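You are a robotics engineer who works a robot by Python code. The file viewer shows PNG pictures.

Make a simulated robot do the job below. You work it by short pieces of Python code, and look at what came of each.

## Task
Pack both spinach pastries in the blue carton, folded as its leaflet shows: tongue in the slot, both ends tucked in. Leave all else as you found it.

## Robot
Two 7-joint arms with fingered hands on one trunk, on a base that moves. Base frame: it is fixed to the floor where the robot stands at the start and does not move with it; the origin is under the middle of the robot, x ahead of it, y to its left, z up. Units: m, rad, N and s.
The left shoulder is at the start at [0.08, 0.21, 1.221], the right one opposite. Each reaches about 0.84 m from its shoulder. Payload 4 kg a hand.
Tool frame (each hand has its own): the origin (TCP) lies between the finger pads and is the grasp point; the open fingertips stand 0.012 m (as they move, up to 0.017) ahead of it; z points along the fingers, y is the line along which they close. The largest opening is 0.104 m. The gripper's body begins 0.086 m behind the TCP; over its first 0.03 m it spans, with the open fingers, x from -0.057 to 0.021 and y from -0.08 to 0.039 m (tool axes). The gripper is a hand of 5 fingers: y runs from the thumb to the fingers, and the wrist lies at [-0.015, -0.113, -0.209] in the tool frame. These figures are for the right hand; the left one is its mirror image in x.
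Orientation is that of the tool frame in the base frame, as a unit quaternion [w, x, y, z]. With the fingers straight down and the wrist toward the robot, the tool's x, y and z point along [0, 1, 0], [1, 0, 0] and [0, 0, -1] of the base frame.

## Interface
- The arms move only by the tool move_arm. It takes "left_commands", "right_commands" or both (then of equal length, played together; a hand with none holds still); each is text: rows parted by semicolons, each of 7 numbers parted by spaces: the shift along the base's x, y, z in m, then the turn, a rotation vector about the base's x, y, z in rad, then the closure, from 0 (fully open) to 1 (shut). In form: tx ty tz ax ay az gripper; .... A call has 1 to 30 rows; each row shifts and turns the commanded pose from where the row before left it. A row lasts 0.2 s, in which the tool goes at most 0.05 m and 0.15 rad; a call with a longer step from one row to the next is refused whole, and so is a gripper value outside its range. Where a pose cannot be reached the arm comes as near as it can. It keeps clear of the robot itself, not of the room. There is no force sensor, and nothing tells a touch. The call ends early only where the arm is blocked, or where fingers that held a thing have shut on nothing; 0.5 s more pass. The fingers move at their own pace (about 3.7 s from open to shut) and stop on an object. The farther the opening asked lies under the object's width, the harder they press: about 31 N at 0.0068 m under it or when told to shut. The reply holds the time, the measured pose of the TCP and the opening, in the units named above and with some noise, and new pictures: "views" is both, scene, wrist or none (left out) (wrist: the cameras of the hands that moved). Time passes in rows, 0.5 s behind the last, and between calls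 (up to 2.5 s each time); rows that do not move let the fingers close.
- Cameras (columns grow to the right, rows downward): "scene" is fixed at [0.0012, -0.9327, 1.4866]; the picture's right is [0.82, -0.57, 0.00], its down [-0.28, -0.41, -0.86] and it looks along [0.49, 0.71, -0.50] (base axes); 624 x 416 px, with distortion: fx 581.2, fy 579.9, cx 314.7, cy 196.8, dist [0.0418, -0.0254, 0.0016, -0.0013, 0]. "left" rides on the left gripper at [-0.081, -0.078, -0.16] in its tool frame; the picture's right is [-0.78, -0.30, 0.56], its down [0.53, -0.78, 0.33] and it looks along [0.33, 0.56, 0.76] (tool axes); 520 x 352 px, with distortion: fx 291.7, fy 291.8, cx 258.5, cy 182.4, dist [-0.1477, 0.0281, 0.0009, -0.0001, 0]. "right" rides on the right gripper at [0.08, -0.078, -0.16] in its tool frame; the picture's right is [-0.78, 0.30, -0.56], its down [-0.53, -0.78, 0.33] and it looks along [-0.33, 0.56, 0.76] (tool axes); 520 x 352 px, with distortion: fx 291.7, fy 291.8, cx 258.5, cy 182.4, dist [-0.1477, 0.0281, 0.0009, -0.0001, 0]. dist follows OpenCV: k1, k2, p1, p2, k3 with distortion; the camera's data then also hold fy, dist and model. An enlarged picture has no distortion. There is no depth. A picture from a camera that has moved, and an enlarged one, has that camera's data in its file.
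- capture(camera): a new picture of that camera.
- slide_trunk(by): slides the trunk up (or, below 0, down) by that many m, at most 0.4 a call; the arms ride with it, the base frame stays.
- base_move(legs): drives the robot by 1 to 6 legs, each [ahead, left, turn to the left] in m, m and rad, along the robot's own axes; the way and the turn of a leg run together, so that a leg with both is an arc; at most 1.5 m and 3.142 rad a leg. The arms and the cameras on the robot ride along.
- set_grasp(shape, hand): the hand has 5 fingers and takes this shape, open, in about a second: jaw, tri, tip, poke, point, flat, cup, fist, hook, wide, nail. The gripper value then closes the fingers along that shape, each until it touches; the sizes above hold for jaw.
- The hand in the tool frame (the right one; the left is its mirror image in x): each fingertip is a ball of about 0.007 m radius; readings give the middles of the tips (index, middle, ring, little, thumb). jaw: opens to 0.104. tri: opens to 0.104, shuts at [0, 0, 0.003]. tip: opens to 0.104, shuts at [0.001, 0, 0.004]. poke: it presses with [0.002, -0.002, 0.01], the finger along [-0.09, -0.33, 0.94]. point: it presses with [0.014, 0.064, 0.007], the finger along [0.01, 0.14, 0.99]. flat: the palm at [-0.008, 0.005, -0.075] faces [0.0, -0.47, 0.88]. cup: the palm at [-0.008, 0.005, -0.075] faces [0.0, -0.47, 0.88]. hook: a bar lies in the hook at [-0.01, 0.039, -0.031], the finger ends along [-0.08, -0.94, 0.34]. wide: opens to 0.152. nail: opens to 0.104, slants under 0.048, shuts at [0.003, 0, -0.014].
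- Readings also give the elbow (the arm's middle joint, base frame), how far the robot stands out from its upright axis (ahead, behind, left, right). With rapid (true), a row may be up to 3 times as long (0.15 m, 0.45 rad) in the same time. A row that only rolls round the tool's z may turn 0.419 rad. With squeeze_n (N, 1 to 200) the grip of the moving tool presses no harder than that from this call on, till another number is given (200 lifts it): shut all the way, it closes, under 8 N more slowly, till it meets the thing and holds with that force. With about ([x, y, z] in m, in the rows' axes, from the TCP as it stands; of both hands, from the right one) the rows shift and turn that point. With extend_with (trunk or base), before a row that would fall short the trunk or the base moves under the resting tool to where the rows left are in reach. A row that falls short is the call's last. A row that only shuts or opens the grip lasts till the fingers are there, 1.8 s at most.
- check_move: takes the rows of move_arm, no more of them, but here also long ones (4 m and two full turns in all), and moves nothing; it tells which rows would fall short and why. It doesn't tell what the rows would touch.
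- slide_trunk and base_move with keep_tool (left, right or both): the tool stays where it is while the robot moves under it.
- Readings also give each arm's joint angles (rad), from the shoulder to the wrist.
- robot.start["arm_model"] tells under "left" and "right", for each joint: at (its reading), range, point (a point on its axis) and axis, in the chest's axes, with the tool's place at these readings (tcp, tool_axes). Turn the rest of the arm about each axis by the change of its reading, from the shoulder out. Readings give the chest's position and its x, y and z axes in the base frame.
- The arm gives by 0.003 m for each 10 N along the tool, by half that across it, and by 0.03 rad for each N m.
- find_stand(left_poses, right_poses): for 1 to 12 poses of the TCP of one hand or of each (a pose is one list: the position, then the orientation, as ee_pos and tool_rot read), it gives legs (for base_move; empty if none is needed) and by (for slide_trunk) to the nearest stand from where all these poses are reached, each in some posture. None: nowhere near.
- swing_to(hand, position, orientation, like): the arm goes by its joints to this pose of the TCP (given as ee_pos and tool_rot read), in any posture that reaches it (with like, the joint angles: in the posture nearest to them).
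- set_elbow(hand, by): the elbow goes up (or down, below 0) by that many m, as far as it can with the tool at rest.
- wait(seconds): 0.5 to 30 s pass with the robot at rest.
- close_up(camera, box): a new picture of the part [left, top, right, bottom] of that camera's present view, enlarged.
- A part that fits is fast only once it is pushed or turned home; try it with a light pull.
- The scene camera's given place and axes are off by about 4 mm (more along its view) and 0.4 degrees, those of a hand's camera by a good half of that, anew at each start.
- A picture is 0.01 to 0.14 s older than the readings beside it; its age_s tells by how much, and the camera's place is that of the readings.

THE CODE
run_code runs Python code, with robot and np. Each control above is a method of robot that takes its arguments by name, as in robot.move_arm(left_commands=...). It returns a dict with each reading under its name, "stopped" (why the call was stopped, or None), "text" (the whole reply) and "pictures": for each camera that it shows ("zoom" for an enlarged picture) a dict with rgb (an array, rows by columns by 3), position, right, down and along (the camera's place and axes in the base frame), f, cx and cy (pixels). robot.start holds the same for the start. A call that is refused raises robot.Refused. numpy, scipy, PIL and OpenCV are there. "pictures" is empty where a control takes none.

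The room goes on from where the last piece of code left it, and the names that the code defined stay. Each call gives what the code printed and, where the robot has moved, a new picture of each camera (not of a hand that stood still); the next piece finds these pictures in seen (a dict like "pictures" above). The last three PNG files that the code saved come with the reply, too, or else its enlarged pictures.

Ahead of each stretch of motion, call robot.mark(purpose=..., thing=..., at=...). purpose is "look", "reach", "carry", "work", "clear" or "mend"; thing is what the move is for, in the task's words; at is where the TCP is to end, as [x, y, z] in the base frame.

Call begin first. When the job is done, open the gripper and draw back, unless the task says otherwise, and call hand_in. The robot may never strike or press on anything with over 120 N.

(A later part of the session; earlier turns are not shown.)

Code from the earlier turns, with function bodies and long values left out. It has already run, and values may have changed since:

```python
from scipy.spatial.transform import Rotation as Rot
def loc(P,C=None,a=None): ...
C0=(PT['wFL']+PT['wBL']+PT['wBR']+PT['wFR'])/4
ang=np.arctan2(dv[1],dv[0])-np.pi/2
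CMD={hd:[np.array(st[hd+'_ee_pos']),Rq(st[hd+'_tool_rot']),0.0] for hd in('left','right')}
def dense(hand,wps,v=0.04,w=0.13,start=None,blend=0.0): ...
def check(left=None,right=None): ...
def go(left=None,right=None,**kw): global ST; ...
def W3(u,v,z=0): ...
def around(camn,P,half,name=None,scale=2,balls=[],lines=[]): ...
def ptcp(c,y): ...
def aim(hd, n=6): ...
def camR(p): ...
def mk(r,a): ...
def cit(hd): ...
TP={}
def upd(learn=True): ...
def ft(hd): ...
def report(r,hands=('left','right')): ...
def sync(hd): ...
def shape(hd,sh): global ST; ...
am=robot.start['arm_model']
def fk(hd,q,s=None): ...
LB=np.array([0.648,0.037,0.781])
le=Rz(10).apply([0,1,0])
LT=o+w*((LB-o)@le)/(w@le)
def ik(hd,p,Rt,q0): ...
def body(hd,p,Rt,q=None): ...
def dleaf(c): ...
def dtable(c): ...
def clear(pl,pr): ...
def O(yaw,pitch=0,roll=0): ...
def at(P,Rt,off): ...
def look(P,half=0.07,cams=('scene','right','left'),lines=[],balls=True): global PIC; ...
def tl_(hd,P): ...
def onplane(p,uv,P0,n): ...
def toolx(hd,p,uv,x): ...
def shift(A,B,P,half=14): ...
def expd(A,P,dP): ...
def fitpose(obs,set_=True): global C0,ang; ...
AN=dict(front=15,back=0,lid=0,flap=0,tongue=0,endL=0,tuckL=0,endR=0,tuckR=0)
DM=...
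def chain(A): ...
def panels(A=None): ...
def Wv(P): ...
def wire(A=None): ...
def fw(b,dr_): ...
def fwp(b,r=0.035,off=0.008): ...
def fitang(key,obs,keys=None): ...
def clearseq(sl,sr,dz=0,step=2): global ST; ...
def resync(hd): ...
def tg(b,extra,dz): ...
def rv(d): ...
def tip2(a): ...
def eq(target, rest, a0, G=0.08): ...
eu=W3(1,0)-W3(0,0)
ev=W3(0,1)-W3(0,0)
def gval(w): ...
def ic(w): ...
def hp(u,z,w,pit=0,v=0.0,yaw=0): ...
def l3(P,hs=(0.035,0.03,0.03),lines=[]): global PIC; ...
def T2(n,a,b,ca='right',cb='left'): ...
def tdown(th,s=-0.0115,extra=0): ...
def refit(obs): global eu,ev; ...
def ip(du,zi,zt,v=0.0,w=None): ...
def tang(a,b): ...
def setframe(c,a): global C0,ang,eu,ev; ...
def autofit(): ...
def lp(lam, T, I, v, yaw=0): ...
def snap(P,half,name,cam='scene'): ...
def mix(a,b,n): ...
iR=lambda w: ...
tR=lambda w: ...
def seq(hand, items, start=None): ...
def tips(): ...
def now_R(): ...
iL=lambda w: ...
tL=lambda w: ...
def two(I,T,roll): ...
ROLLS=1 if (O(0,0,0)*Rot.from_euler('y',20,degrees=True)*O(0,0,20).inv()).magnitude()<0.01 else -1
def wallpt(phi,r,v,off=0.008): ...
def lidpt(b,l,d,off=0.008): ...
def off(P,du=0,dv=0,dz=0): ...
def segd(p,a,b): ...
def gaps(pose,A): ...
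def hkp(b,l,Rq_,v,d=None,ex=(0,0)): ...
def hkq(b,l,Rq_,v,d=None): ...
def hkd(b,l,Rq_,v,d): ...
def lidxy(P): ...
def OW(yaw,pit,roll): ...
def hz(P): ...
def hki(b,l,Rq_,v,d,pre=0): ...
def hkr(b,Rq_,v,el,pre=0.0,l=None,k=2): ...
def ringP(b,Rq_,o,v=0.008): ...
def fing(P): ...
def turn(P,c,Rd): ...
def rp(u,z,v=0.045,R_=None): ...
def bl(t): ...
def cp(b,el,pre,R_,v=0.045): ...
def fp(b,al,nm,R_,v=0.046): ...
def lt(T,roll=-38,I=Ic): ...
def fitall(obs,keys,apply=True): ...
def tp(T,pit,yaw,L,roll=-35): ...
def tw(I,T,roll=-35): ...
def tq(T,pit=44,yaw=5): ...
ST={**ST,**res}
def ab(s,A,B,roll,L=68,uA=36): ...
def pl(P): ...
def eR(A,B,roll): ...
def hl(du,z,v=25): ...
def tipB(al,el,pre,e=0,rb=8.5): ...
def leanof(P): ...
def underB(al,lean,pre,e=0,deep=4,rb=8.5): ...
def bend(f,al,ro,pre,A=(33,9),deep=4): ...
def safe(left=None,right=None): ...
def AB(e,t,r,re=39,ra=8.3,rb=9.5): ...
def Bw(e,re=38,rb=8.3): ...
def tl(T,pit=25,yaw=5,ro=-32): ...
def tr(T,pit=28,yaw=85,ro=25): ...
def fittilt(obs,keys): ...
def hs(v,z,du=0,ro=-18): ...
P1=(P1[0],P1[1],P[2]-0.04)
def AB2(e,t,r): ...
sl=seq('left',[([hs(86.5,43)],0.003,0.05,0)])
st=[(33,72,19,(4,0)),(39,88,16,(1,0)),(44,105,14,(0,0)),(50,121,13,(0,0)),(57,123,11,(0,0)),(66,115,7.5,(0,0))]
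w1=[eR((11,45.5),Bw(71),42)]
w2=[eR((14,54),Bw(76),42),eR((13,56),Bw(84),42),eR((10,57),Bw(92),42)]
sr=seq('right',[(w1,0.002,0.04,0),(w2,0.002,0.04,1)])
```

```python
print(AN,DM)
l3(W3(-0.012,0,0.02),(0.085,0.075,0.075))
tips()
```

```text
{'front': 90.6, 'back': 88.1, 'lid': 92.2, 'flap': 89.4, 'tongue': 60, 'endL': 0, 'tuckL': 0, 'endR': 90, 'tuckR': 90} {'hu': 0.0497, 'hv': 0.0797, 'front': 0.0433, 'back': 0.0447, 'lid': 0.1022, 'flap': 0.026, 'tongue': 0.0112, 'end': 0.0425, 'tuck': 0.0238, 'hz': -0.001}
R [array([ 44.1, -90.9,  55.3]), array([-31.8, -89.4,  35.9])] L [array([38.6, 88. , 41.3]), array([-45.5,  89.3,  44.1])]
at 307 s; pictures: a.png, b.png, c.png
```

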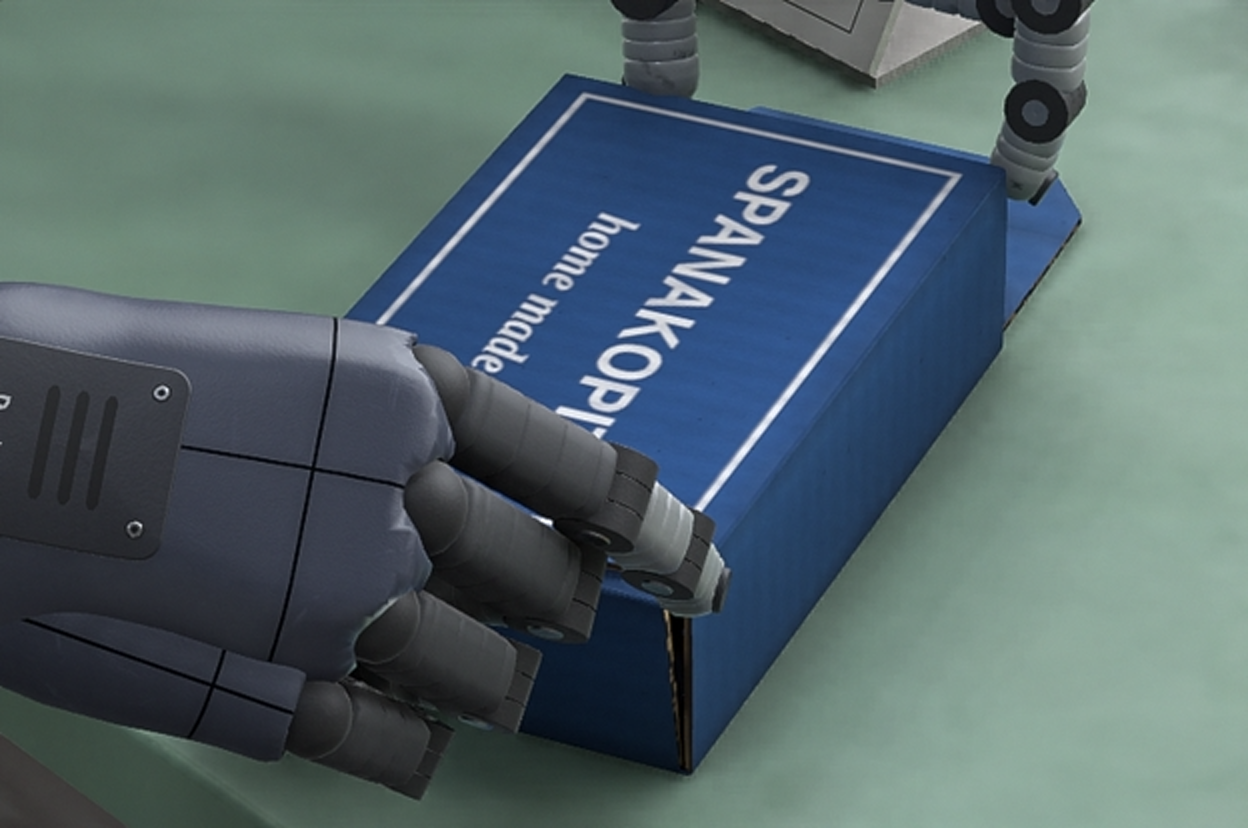

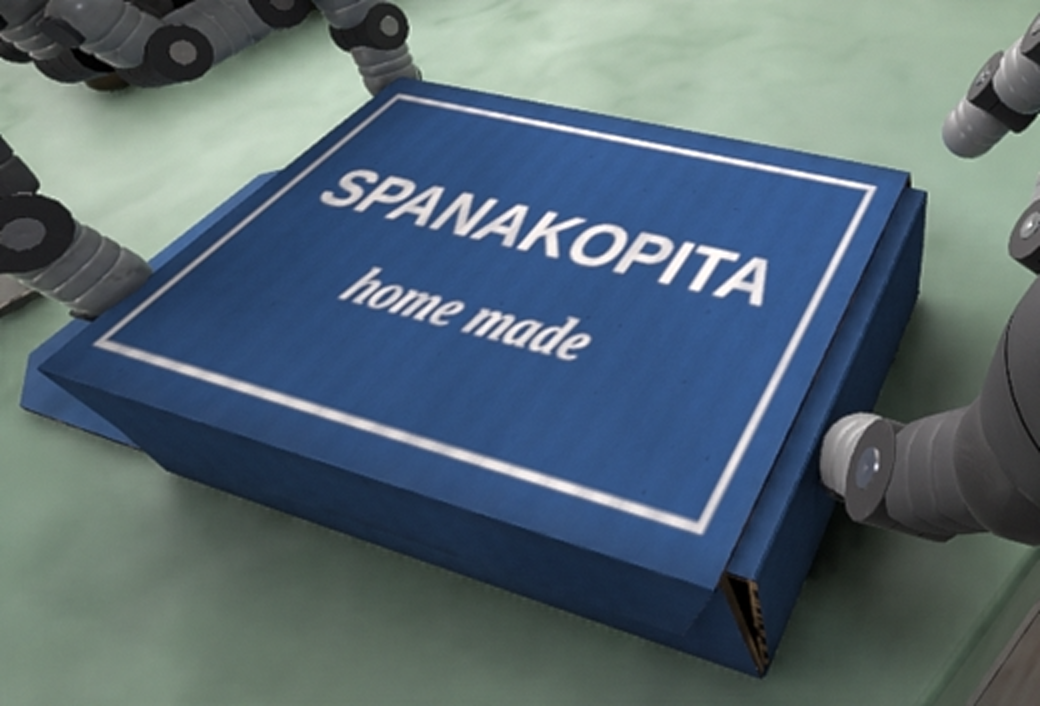

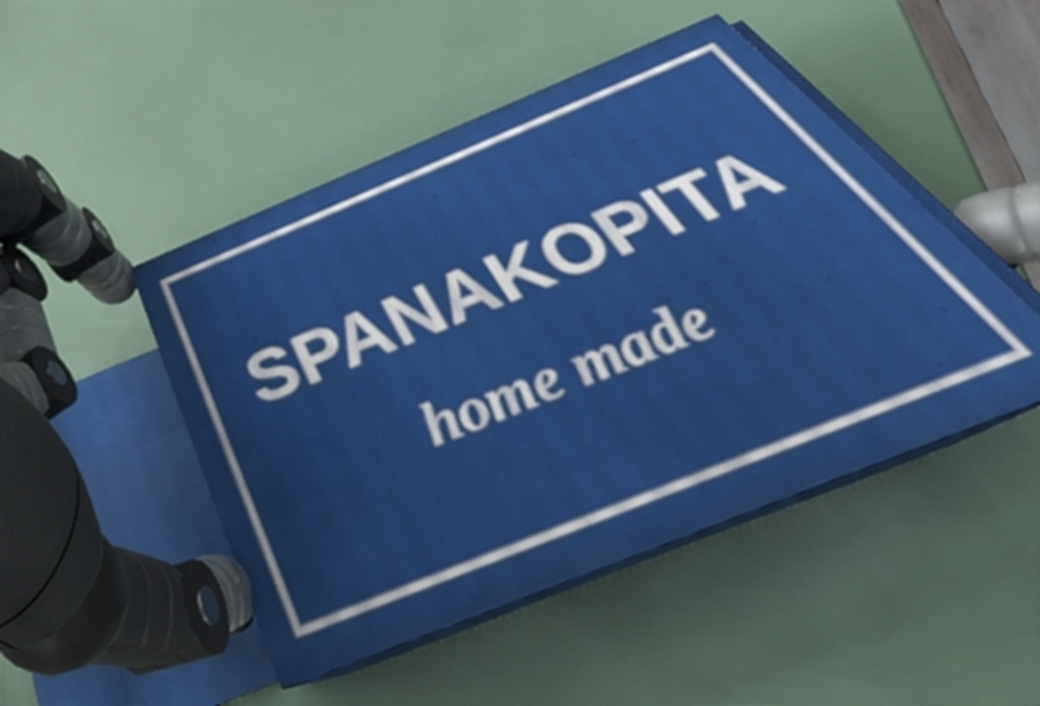

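```python
fitall([('scene',(692,773),'back',3),('scene',(1003,345),'back',0),('scene',(1005,167),'back',1),('scene',(567,74),'lid',1),
('right',(909,171),'back',2),('right',(714,590),'lid',2),('right',(38,367),'lid',1),('right',(762,678),'front',3),('right',(167,470),'front',0),('right',(755,581),'tuckR',0),('right',(924,192),'tuckR',5),
('left',(133,267),'back',1),('left',(717,14),'back',2),('left',(284,689),'lid',1)],['back','lid','endR'])
tips()
for hd in('left','right'): print(hd,(loc(CMD[hd][0])*1000).round(1),CMD[hd][2],ST[hd+'_grip_width'],(loc(TP[hd][0])*1000).round(1))
l3(W3(0,0,0.02),(0.085,0.075,0.075),lines=wire())
```

```text
[[-0.6, -0.2], [-0.9, 0.7], [-0.4, 1.2], [-0.2, 0.1], [0.7, 1.1], [0.6, -0.1], [-0.2, 0.4], [0.8, -0.4], [0.9, 0.1], [-0.5, 0.4], [0.4, -0.4], [-1.3, 1.1], [-1.0, 1.0], [-1.6, -0.7]]
{'back': 89.1, 'lid': 90.7, 'endR': 84.3}
moved (u,v) mm [-13.2   2.8] turn -0.48
[ 0.5175 -0.072   0.7825] -57.14
R [array([ 58. , -93.2,  55.3]), array([-17.8, -92.3,  35.9])] L [array([51.1, 85.6, 41.3]), array([-33.1,  86.3,  44.1])]
left [10.1 85.1 47.3] 0.34680026469261305 0.0712 [ 9.8 86.6 46.1]
right [ 19.5 -93.4  50. ] 0.37584541062801924 0.0679 [ 20.1 -95.4  48.8]
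at 307 s; pictures: a.png, b.png, c.png
```

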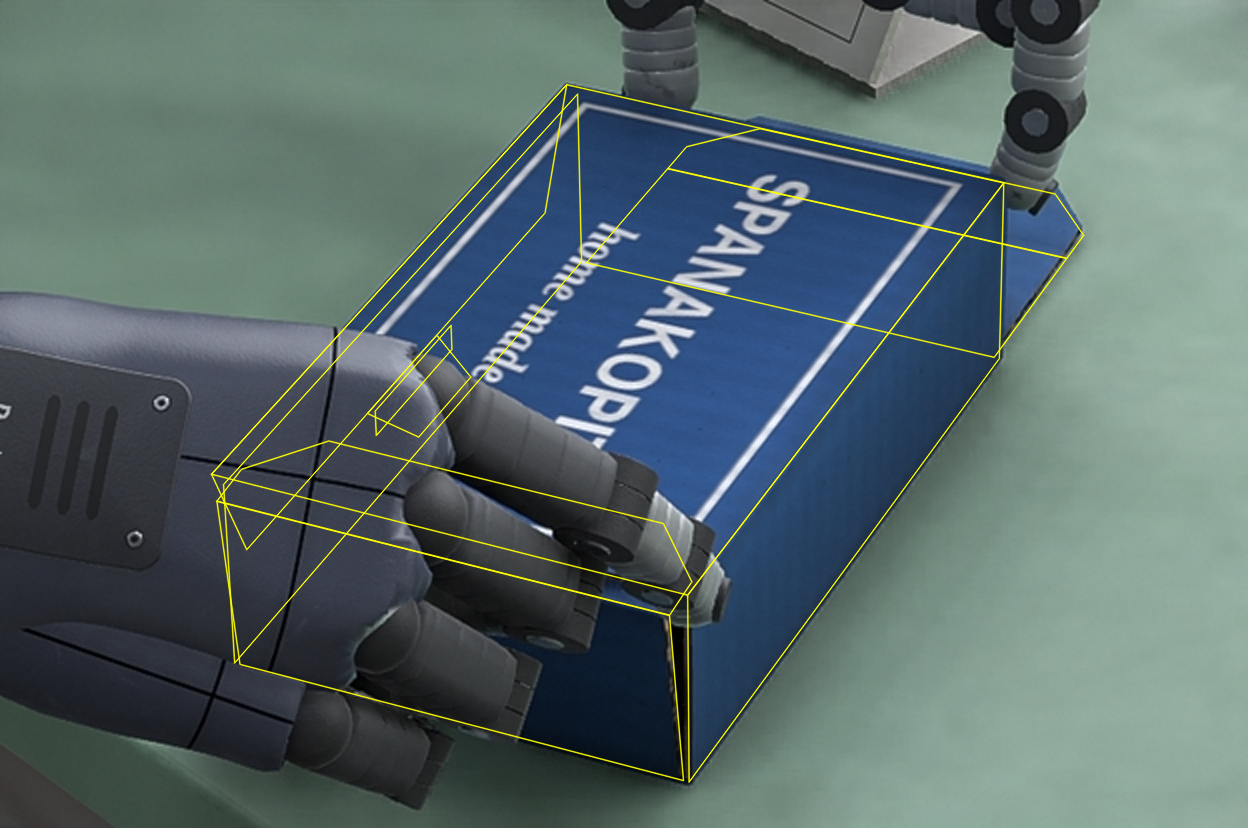

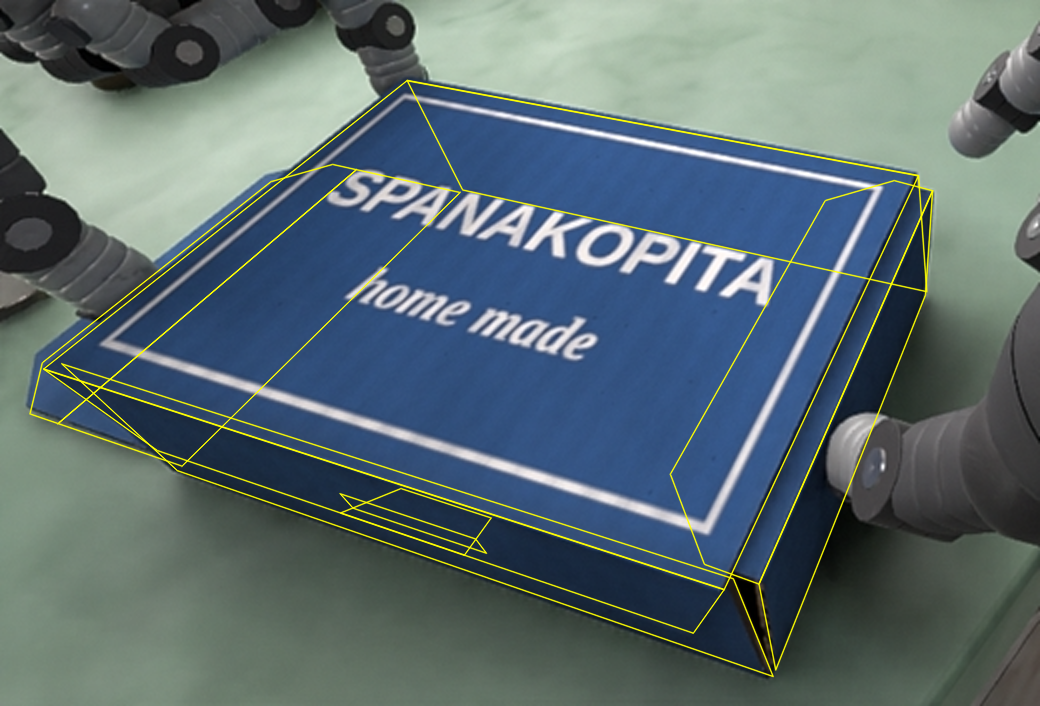

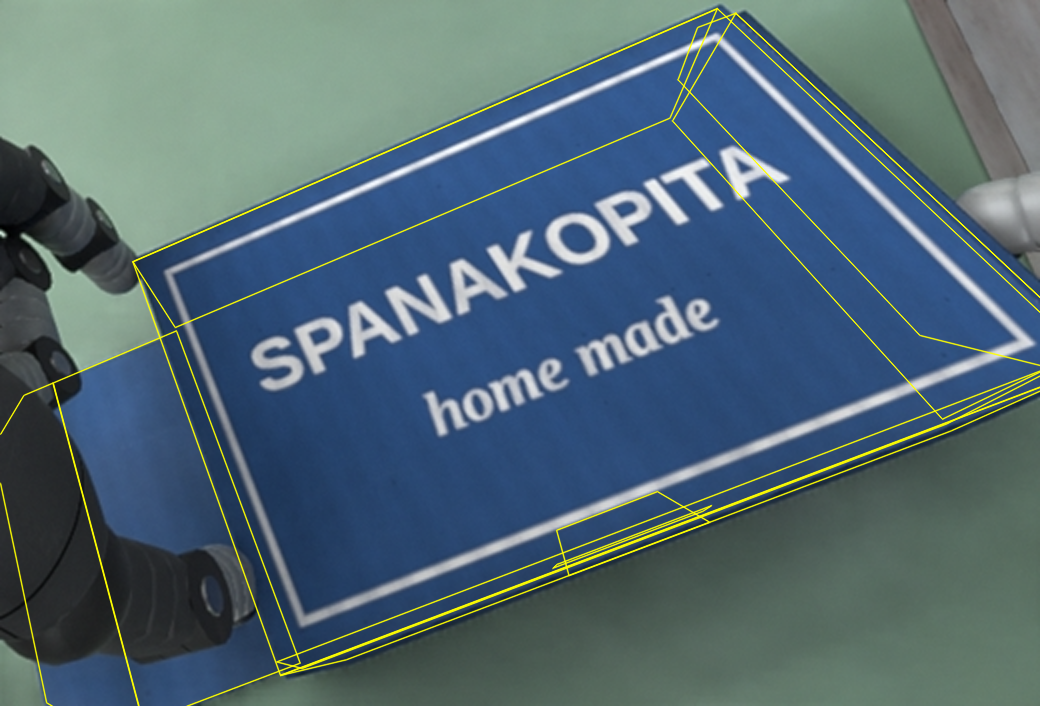

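```python
P=off(CMD['right'],0.001,0.0062,0)
robot.mark(purpose='work',thing='right end of the blue carton',at=[float(x) for x in P[0]])
sr=seq('right',[([P],0.002,0.05,1)]); safe(None,sr)
go(right=sr); tips()
l3(W3(0,0,0.02),(0.085,0.075,0.075))
```

```text
right pos [ 0.4547 -0.1373  0.8312] err mm [-0.6 -0.8 -1.3] rot [ 0.007 -0.001  0.008] w 0.0669 q [ 0.22 -0.63 -0.56  1.9   1.66  0.7  -0.96]
R [array([ 58.8, -86. ,  55.4]), array([-17.1, -85.2,  36.2])] L [array([50.9, 85.2, 41. ]), array([-32.2,  85.3,  44.2])]
at 308 s; pictures: scene, right, left, a.png, b.png, c.png
```

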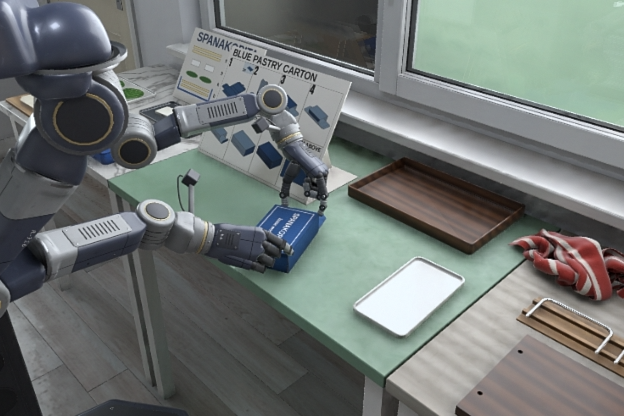

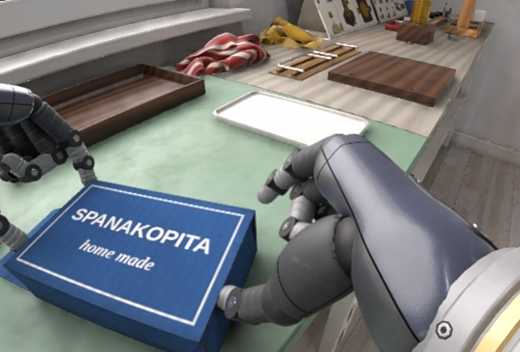

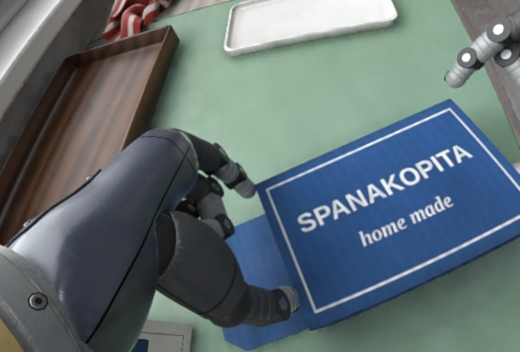

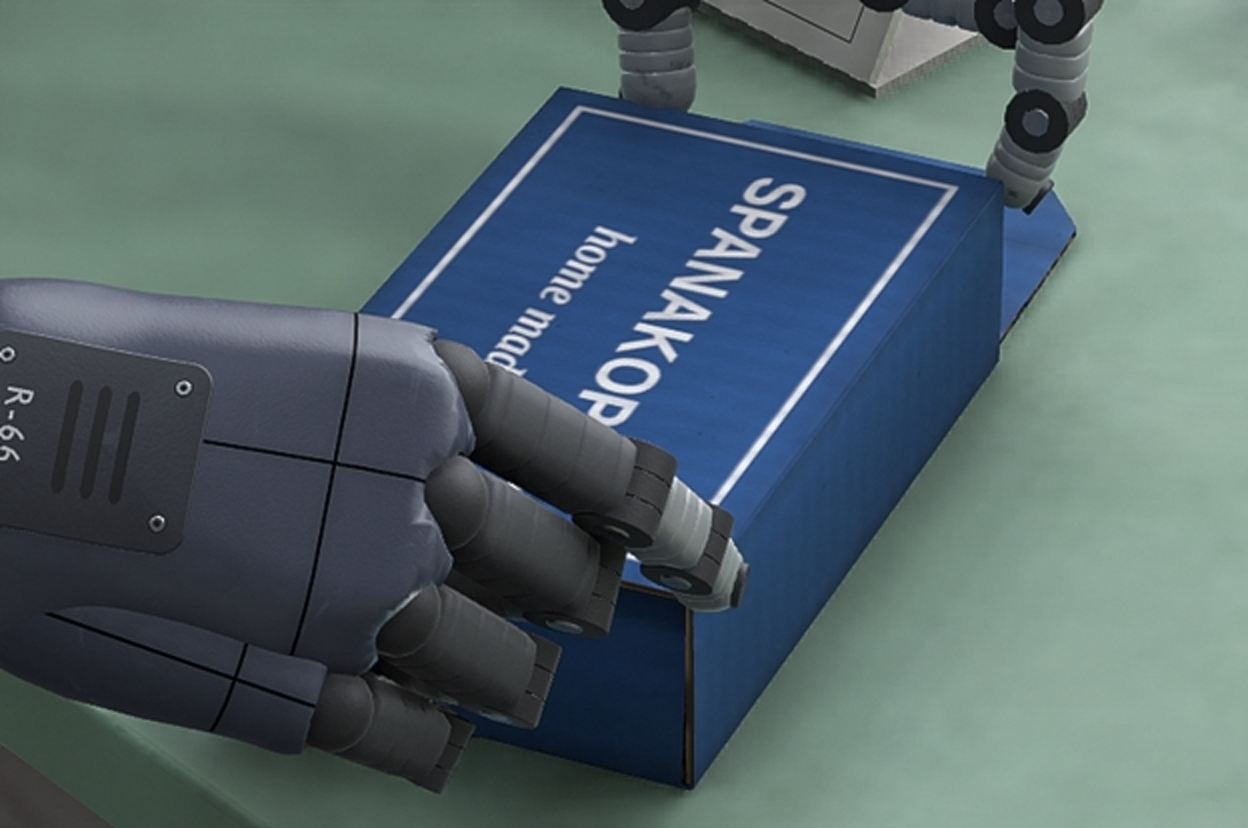

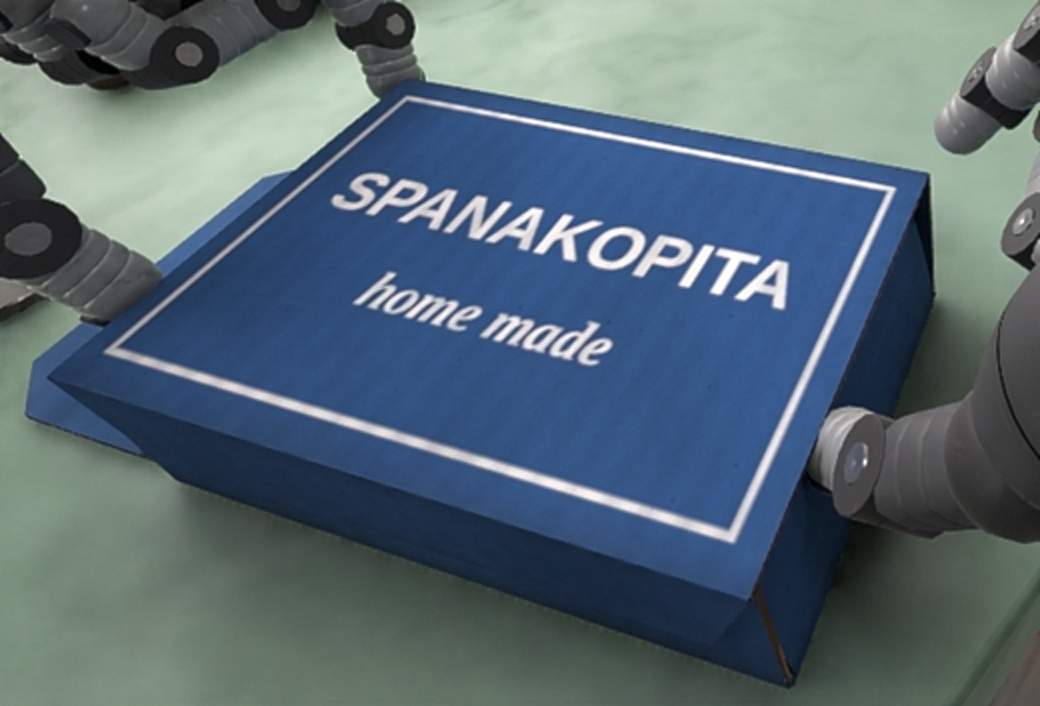

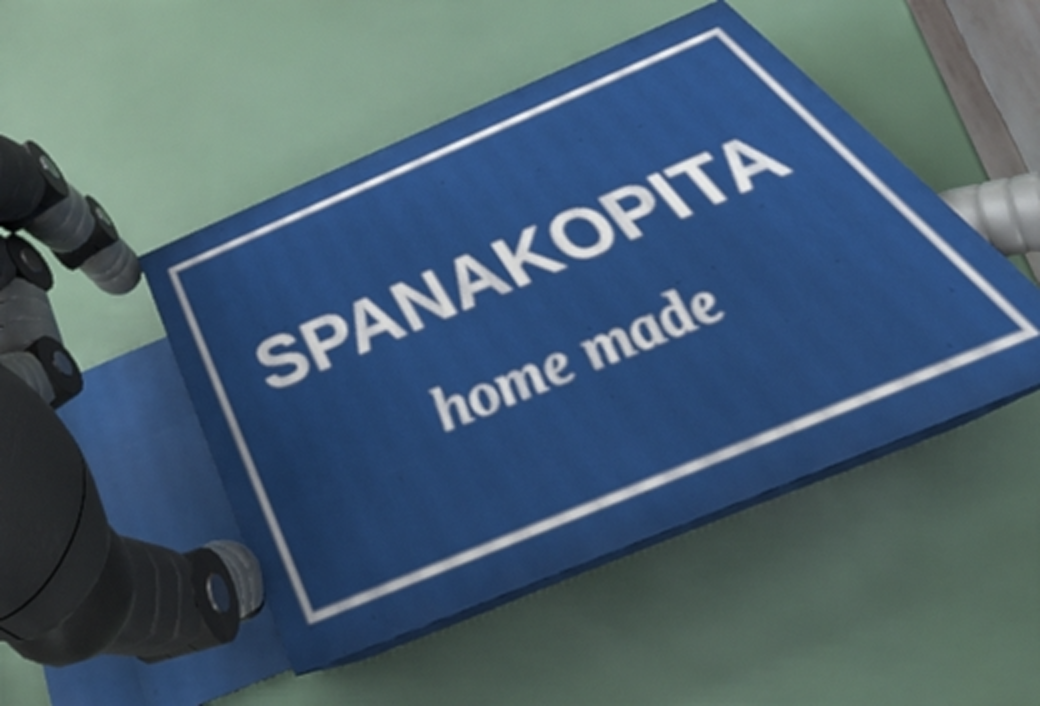

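```python
P=off(CMD['right'],0,-0.007,0); P=(P[0],P[1],P[2]-0.04)
robot.mark(purpose='clear',thing='right end of the blue carton',at=[float(x) for x in P[0]])
sr=seq('right',[([P],0.002,0.05,1)]); safe(None,sr)
go(right=sr); tips()
l3(W3(0,-0.04,0.02),(0.07,0.06,0.075))
```

```text
right pos [ 0.4488 -0.1396  0.8329] err mm [-0.6  0.7  0.4] rot [ 0.006 -0.     0.005] w 0.0713 q [ 0.22 -0.65 -0.55  1.91  1.65  0.7  -0.94]
R [array([ 60.1, -92.8,  57.9]), array([-22.1, -91.9,  36.7])] L [array([51., 85., 41.]), array([-32.6,  83.9,  44.4])]
at 310 s; pictures: scene, right, a.png, b.png, c.png
```

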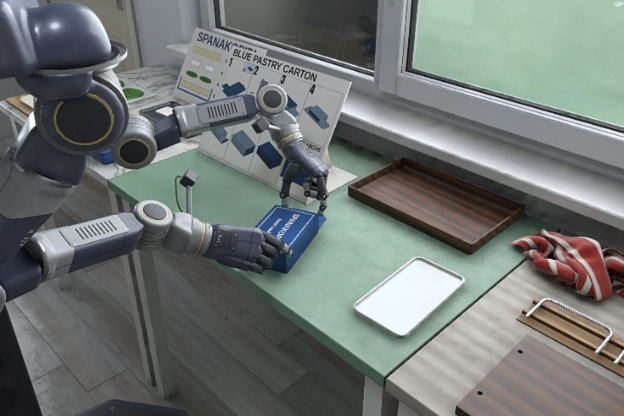

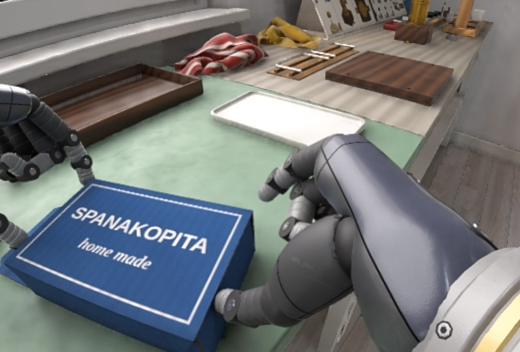

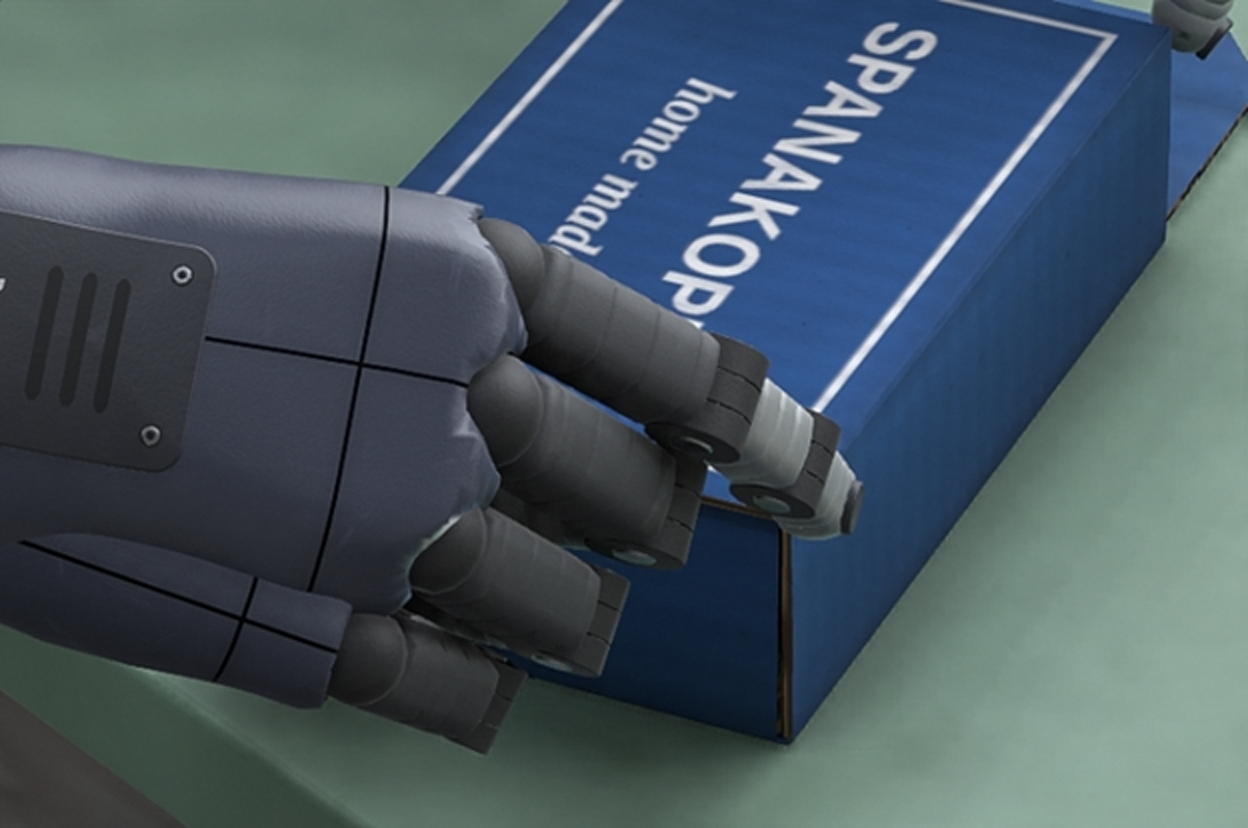

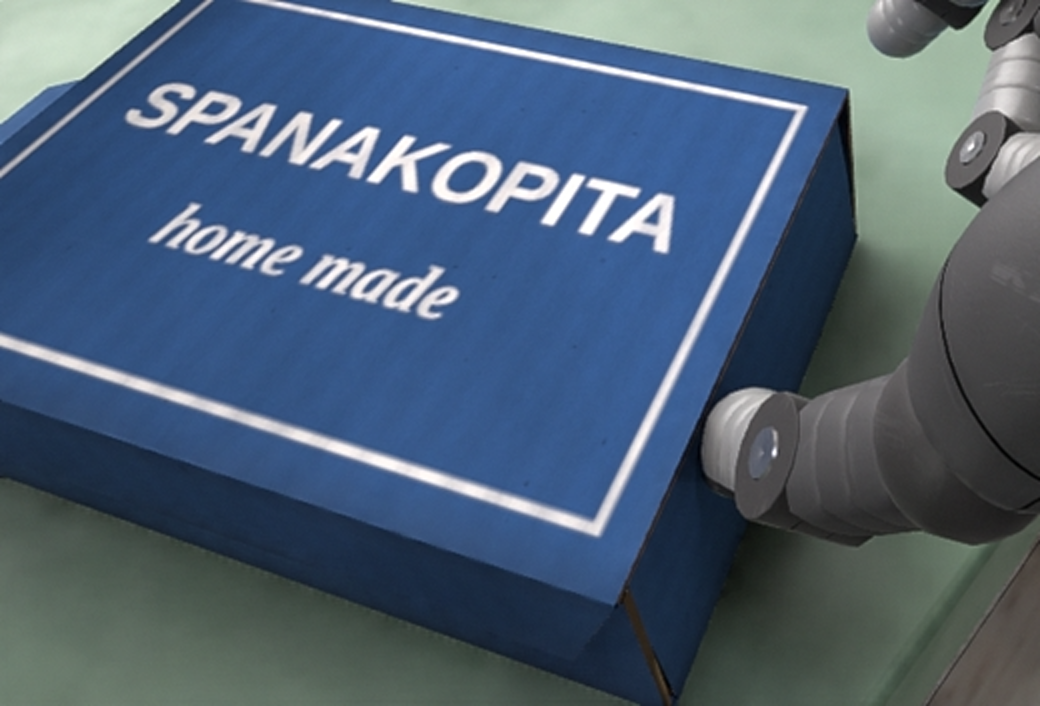

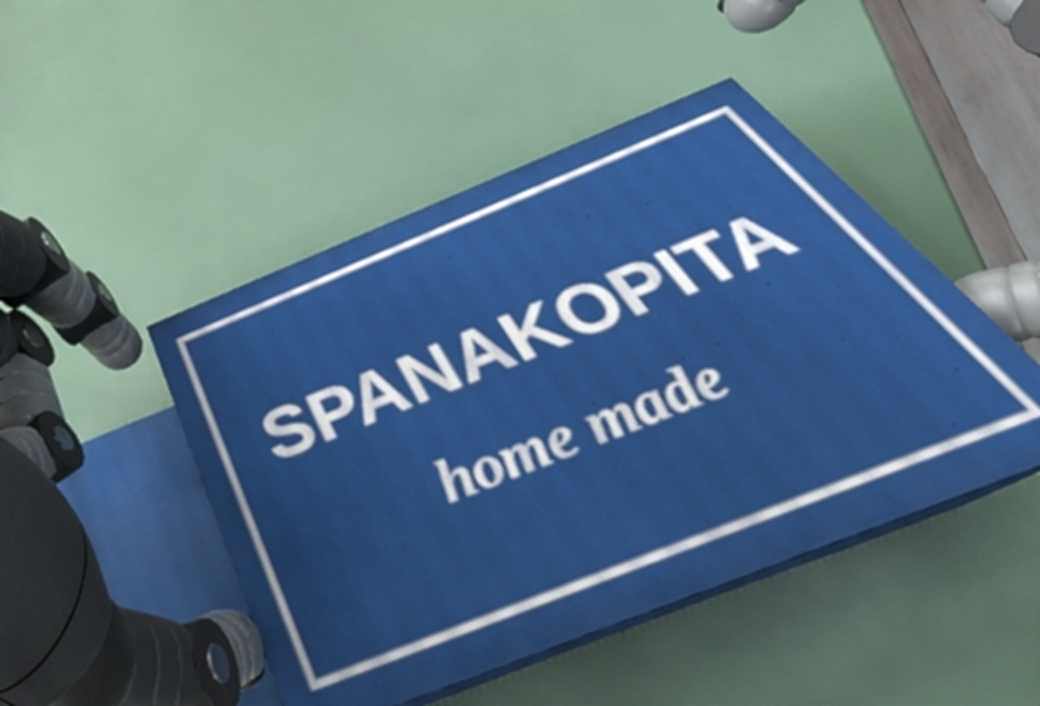

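```python
fitall([('scene',(790,744),'back',3),('scene',(1165,238),'back',0),('scene',(1170,28),'back',1),
('right',(848,91),'back',2),('right',(616,603),'lid',2),('left',(148,327),'back',1),('left',(731,77),'back',2)],['back','lid'])
AN['endR']=91
print(LB,LT,le)
import contextlib
@contextlib.contextmanager
def frame(c,a):
    global C0,ang,eu,ev
    k=(C0,ang,eu,ev); C0=np.r_[c[:2],C0[2]]; ang=np.radians(a); eu=np.array([np.cos(ang),np.sin(ang),0]); ev=np.array([-np.sin(ang),np.cos(ang),0])
    try: yield
    finally: C0,ang,eu,ev=k
print(ROLLS)
def wg(v,z,roll,pit=0,g=0.1,u=-1):
    R_=O(0,pit,0)*Rot.from_euler('y',ROLLS*roll,degrees=True); return (W3(u*1e-3,v*1e-3,z*1e-3),R_,g)
for roll in (15,25,32,40):
  for pit in (0,6):
    A=wg(-5,33,roll,pit)
    wps=[off(CMD['right'],0,0,0.05),off(A,0,0,0.05),A]
    for a in (-30,0,25,50):
        with frame((0.48,-0.065),a): wps.append(wg(-5,33,roll,pit))
    s=dense('right',wps,v=0.04,w=0.14)
    print(roll,pit,end=' '); check(None,s)
print(ST['chest position'])
```

```text
[[-0.0, -0.3], [-0.0, 0.7], [-0.2, 1.1], [0.6, 1.0], [0.4, -0.2], [-0.7, 0.2], [-0.8, 0.8]]
{'back': 89.4, 'lid': 89.7}
moved (u,v) mm [ 0.6 -3.8] turn -0.51
[ 0.5146 -0.0745  0.7825] -57.65
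[0.648 0.037 0.781] [0.7924 0.0625 1.0459] [-0.1736  0.9848  0.    ]
1
15 0 21 rows: right hand would fall short: row 13, 14, 15, 16, 17, 18, 19, 20, 21 (row 13: joint 1, 5 at its end (1 is at the shoulder); short by 0.002 m and 0.07 rad; another posture of the arm reaches the last pose; with extend_with the robot looks for a place from which the rows are in reach)
right fingertips at the last pose, as now bent (base frame): [[0.508, -0.036, 0.811], [0.497, -0.084, 0.858], [0.508, -0.098, 0.861], [0.517, -0.108, 0.865], [0.454, -0.101, 0.812]]
15 6 21 rows: right hand would fall short: row 14, 15, 16, 17, 18, 19, 20, 21 (row 14: joint 5 at its end (1 is at the shoulder); short by 0.001 m and 0.087 rad; another posture of the arm reaches the last pose; with extend_with the robot looks for a place from which the rows are in reach)
right fingertips at the last pose, as now bent (base frame): [[0.508, -0.036, 0.815], [0.494, -0.087, 0.857], [0.505, -0.102, 0.86], [0.514, -0.112, 0.864], [0.455, -0.1, 0.808]]
25 0 21 rows: right hand would fall short: row 12, 13, 14, 15, 16, 17, 18, 19, 20, 21 (row 12: joint 5 at its end (1 is at the shoulder); short by 0.0 m and 0.052 rad; another posture of the arm reaches the last pose; with extend_with the robot looks for a place from which the rows are in reach)
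right fingertips at the last pose, as now bent (base frame): [[0.508, -0.036, 0.811], [0.502, -0.089, 0.854], [0.514, -0.103, 0.854], [0.523, -0.113, 0.855], [0.454, -0.1, 0.812]]
25 6 21 rows: right hand would fall short: row 13, 14, 15, 16, 17, 18, 19, 20, 21 (row 13: joint 5 at its end (1 is at the shoulder); short by 0.0 m and 0.105 rad; another posture of the arm reaches the last pose; with extend_with the robot looks for a place from which the rows are in reach)
right fingertips at the last pose, as now bent (base frame): [[0.508, -0.036, 0.815], [0.5, -0.092, 0.853], [0.511, -0.106, 0.853], [0.521, -0.116, 0.854], [0.454, -0.1, 0.808]]
32 0 21 rows: right hand would fall short: row 12, 13, 14, 15, 16, 17, 18, 19, 20, 21 (row 12: joint 5 at its end (1 is at the shoulder); short by 0.0 m and 0.122 rad; another posture of the arm reaches the last pose; with extend_with the robot looks for a place from which the rows are in reach)
right fingertips at the last pose, as now bent (base frame): [[0.507, -0.035, 0.811], [0.506, -0.091, 0.85], [0.517, -0.106, 0.848], [0.527, -0.116, 0.848], [0.454, -0.1, 0.813]]
32 6 21 rows: right hand would fall short: row 14, 15, 16, 17, 18, 19, 20, 21 (row 14: joint 1, 5 at its end (1 is at the shoulder); short by 0.001 m and 0.07 rad; another posture of the arm reaches the last pose; with extend_with the robot looks for a place from which the rows are in reach)
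right fingertips at the last pose, as now bent (base frame): [[0.507, -0.035, 0.816], [0.504, -0.094, 0.849], [0.515, -0.109, 0.847], [0.525, -0.118, 0.847], [0.454, -0.1, 0.808]]
40 0 21 rows: right hand would fall short: row 14, 15, 16, 17, 18, 19, 20, 21 (row 14: joint 1, 5 at its end (1 is at the shoulder); short by 0.002 m and 0.14 rad; another posture of the arm reaches the last pose; with extend_with the robot looks for a place from which the rows are in reach)
right fingertips at the last pose, as now bent (base frame): [[0.507, -0.035, 0.812], [0.509, -0.094, 0.845], [0.52, -0.109, 0.841], [0.53, -0.118, 0.838], [0.454, -0.1, 0.813]]
40 6 21 rows: right hand would fall short: row 16, 17, 18, 19, 20, 21 (row 16: joint 1, 5 at its end (1 is at the shoulder); short by 0.003 m and 0.14 rad; another posture of the arm reaches the last pose; with extend_with the robot looks for a place from which the rows are in reach)
right fingertips at the last pose, as now bent (base frame): [[0.507, -0.035, 0.816], [0.507, -0.097, 0.845], [0.518, -0.111, 0.84], [0.528, -0.12, 0.837], [0.454, -0.1, 0.808]]
[0.0728, -0.0006, 1.2208]
at 310 s; pictures: scene
```

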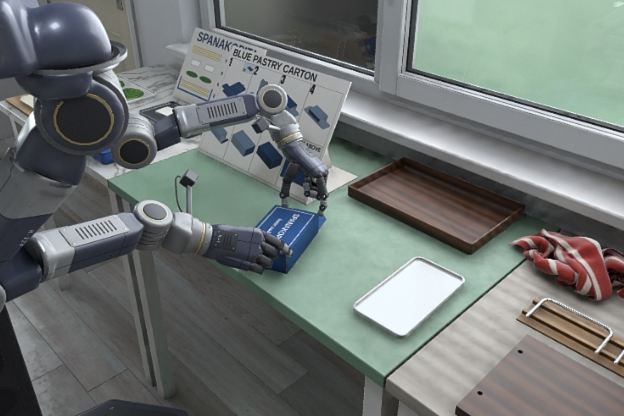

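```python
print(np.array(am['right']['range']).round(2).tolist()); print(np.array(am['left']['range']).round(2).tolist())
print(np.round(ST['left_joint angles'],2),np.round(ST['right_joint angles'],2))
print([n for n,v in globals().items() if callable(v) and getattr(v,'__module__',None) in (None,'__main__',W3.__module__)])
rng=np.random.default_rng(0)
def postures(hd,P,n=40):
    lo,hi=np.array(am[hd]['range']).T; out=[]
    for _ in range(n):
        q,e=ik(hd,P[0],P[1],rng.uniform(lo,hi)); q,e=ik(hd,P[0],P[1],q)
        if e<0.002 and all(np.abs(q-o).max()>0.3 for o in out): out.append(q)
    out.sort(key=lambda q:fk(hd,q)[0][3][2]); 
    for q in out: print('   ',q.round(2),'elbow',fk(hd,q)[0][3].round(2))
    return out
for a,c in ((-57.6,C0),(-30,(0.48,-0.065)),(0,(0.48,-0.065)),(50,(0.48,-0.065))):
    with frame(c,a): P=wg(-5,33,28,3)
    print('right',a); postures('right',P,30)
```

```text
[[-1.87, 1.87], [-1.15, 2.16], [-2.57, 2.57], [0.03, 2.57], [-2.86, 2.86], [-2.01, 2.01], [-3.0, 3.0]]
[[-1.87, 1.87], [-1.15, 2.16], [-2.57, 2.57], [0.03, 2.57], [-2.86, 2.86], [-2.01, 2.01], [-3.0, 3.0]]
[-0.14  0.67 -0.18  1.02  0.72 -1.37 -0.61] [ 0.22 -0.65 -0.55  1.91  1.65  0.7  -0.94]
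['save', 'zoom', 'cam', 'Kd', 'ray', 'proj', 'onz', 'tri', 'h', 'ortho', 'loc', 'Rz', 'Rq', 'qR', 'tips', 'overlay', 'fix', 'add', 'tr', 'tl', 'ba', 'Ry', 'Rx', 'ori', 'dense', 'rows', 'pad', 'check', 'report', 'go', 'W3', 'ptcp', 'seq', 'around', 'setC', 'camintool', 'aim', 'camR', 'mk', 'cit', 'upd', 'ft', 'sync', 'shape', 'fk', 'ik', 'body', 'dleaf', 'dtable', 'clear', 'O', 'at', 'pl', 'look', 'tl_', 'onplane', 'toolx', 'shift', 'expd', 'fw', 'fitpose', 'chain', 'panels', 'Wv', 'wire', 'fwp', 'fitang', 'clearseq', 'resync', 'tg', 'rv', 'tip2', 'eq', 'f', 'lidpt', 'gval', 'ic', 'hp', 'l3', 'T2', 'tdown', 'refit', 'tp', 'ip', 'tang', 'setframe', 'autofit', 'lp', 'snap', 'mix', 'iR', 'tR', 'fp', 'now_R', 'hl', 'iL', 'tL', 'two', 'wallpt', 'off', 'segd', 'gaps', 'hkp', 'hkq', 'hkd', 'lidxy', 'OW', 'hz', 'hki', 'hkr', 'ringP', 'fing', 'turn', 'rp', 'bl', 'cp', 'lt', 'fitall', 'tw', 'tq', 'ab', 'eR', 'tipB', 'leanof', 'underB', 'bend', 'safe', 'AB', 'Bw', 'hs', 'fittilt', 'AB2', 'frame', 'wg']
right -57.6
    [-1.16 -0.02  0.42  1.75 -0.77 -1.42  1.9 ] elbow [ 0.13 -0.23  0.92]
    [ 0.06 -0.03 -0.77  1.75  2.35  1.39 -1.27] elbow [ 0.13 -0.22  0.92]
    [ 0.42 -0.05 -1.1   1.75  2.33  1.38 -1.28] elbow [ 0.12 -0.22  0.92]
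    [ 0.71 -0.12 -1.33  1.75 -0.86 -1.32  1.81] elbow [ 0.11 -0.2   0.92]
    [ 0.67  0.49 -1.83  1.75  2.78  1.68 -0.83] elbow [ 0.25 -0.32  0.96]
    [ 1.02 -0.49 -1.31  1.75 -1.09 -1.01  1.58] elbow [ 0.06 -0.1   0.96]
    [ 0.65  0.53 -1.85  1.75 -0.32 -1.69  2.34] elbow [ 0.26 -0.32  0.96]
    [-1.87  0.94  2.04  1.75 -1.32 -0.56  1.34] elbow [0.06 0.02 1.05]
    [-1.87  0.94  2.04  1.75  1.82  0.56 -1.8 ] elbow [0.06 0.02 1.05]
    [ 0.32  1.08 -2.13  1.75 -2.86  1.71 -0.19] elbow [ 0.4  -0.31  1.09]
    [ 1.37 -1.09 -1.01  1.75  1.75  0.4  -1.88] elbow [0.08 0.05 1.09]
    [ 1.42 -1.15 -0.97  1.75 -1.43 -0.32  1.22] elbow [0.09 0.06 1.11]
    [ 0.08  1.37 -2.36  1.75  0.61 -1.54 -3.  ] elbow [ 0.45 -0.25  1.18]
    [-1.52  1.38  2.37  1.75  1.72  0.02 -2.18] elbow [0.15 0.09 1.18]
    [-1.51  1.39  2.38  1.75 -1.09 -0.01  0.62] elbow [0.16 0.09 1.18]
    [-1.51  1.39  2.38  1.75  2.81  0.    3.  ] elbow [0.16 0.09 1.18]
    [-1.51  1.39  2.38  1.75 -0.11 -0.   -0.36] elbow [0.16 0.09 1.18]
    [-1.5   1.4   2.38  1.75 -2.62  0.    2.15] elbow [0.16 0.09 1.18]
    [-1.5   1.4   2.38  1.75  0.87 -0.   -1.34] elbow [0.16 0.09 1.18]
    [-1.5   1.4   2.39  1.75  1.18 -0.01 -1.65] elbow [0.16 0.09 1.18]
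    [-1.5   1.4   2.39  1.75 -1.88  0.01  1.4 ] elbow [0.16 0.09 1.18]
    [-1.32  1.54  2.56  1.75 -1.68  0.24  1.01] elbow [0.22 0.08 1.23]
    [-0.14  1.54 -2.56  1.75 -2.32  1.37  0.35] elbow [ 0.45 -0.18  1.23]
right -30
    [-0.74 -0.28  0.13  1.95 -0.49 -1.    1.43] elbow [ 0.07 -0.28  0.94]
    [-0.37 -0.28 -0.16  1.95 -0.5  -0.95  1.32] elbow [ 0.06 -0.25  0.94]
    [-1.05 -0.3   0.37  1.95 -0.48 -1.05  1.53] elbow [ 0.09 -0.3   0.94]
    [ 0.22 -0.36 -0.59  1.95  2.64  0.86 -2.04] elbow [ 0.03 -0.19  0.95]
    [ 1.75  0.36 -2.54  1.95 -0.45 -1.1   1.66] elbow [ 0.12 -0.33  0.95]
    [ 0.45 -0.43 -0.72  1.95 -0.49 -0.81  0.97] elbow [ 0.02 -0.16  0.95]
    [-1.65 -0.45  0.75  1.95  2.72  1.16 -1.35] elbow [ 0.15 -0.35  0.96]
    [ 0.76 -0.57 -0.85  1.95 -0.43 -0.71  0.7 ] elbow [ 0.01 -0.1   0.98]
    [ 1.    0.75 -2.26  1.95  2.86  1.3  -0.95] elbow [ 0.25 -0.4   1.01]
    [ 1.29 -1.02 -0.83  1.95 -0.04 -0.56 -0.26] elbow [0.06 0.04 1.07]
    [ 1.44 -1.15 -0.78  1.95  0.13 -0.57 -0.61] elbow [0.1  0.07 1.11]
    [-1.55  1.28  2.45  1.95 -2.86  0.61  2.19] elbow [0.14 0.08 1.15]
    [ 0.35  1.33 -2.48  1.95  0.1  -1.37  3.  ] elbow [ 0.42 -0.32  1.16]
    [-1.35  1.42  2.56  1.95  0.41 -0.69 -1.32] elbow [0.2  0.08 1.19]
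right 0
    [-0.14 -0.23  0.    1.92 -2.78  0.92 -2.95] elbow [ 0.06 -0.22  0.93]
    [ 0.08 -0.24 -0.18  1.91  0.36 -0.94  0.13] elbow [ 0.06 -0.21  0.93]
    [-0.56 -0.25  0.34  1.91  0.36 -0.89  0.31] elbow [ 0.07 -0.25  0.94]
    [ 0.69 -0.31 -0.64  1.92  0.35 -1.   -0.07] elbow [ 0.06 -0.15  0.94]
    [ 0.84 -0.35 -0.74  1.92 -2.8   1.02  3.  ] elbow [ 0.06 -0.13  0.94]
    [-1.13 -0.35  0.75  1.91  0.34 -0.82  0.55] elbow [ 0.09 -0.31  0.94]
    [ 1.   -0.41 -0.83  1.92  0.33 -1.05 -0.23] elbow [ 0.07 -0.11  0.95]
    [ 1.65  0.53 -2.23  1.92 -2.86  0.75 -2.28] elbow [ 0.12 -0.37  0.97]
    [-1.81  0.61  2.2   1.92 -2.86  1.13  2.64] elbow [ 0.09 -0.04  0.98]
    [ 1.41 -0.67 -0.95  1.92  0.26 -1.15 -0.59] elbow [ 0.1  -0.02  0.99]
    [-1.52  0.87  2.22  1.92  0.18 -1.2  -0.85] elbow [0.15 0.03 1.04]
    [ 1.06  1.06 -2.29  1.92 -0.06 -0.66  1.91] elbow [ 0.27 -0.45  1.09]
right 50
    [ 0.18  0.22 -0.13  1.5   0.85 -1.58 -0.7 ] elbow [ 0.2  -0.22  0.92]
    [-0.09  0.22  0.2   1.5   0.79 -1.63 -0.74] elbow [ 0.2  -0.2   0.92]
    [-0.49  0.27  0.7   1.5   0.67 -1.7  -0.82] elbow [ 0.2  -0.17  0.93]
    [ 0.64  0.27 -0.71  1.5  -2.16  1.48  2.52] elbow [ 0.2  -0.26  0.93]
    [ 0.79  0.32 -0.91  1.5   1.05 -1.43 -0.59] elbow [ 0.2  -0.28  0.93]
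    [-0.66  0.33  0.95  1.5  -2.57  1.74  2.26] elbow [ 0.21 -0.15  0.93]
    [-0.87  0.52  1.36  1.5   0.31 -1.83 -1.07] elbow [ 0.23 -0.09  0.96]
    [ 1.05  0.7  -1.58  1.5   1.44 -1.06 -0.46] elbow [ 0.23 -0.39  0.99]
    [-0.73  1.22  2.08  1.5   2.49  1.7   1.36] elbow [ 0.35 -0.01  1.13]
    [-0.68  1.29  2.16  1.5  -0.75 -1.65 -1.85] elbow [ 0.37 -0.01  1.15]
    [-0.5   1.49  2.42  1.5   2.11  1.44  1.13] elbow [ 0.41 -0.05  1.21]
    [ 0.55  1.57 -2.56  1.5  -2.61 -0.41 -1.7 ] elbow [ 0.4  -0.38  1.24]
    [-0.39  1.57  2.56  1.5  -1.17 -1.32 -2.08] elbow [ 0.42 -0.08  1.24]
at 310 s; pictures: none, as the robot has not moved
```

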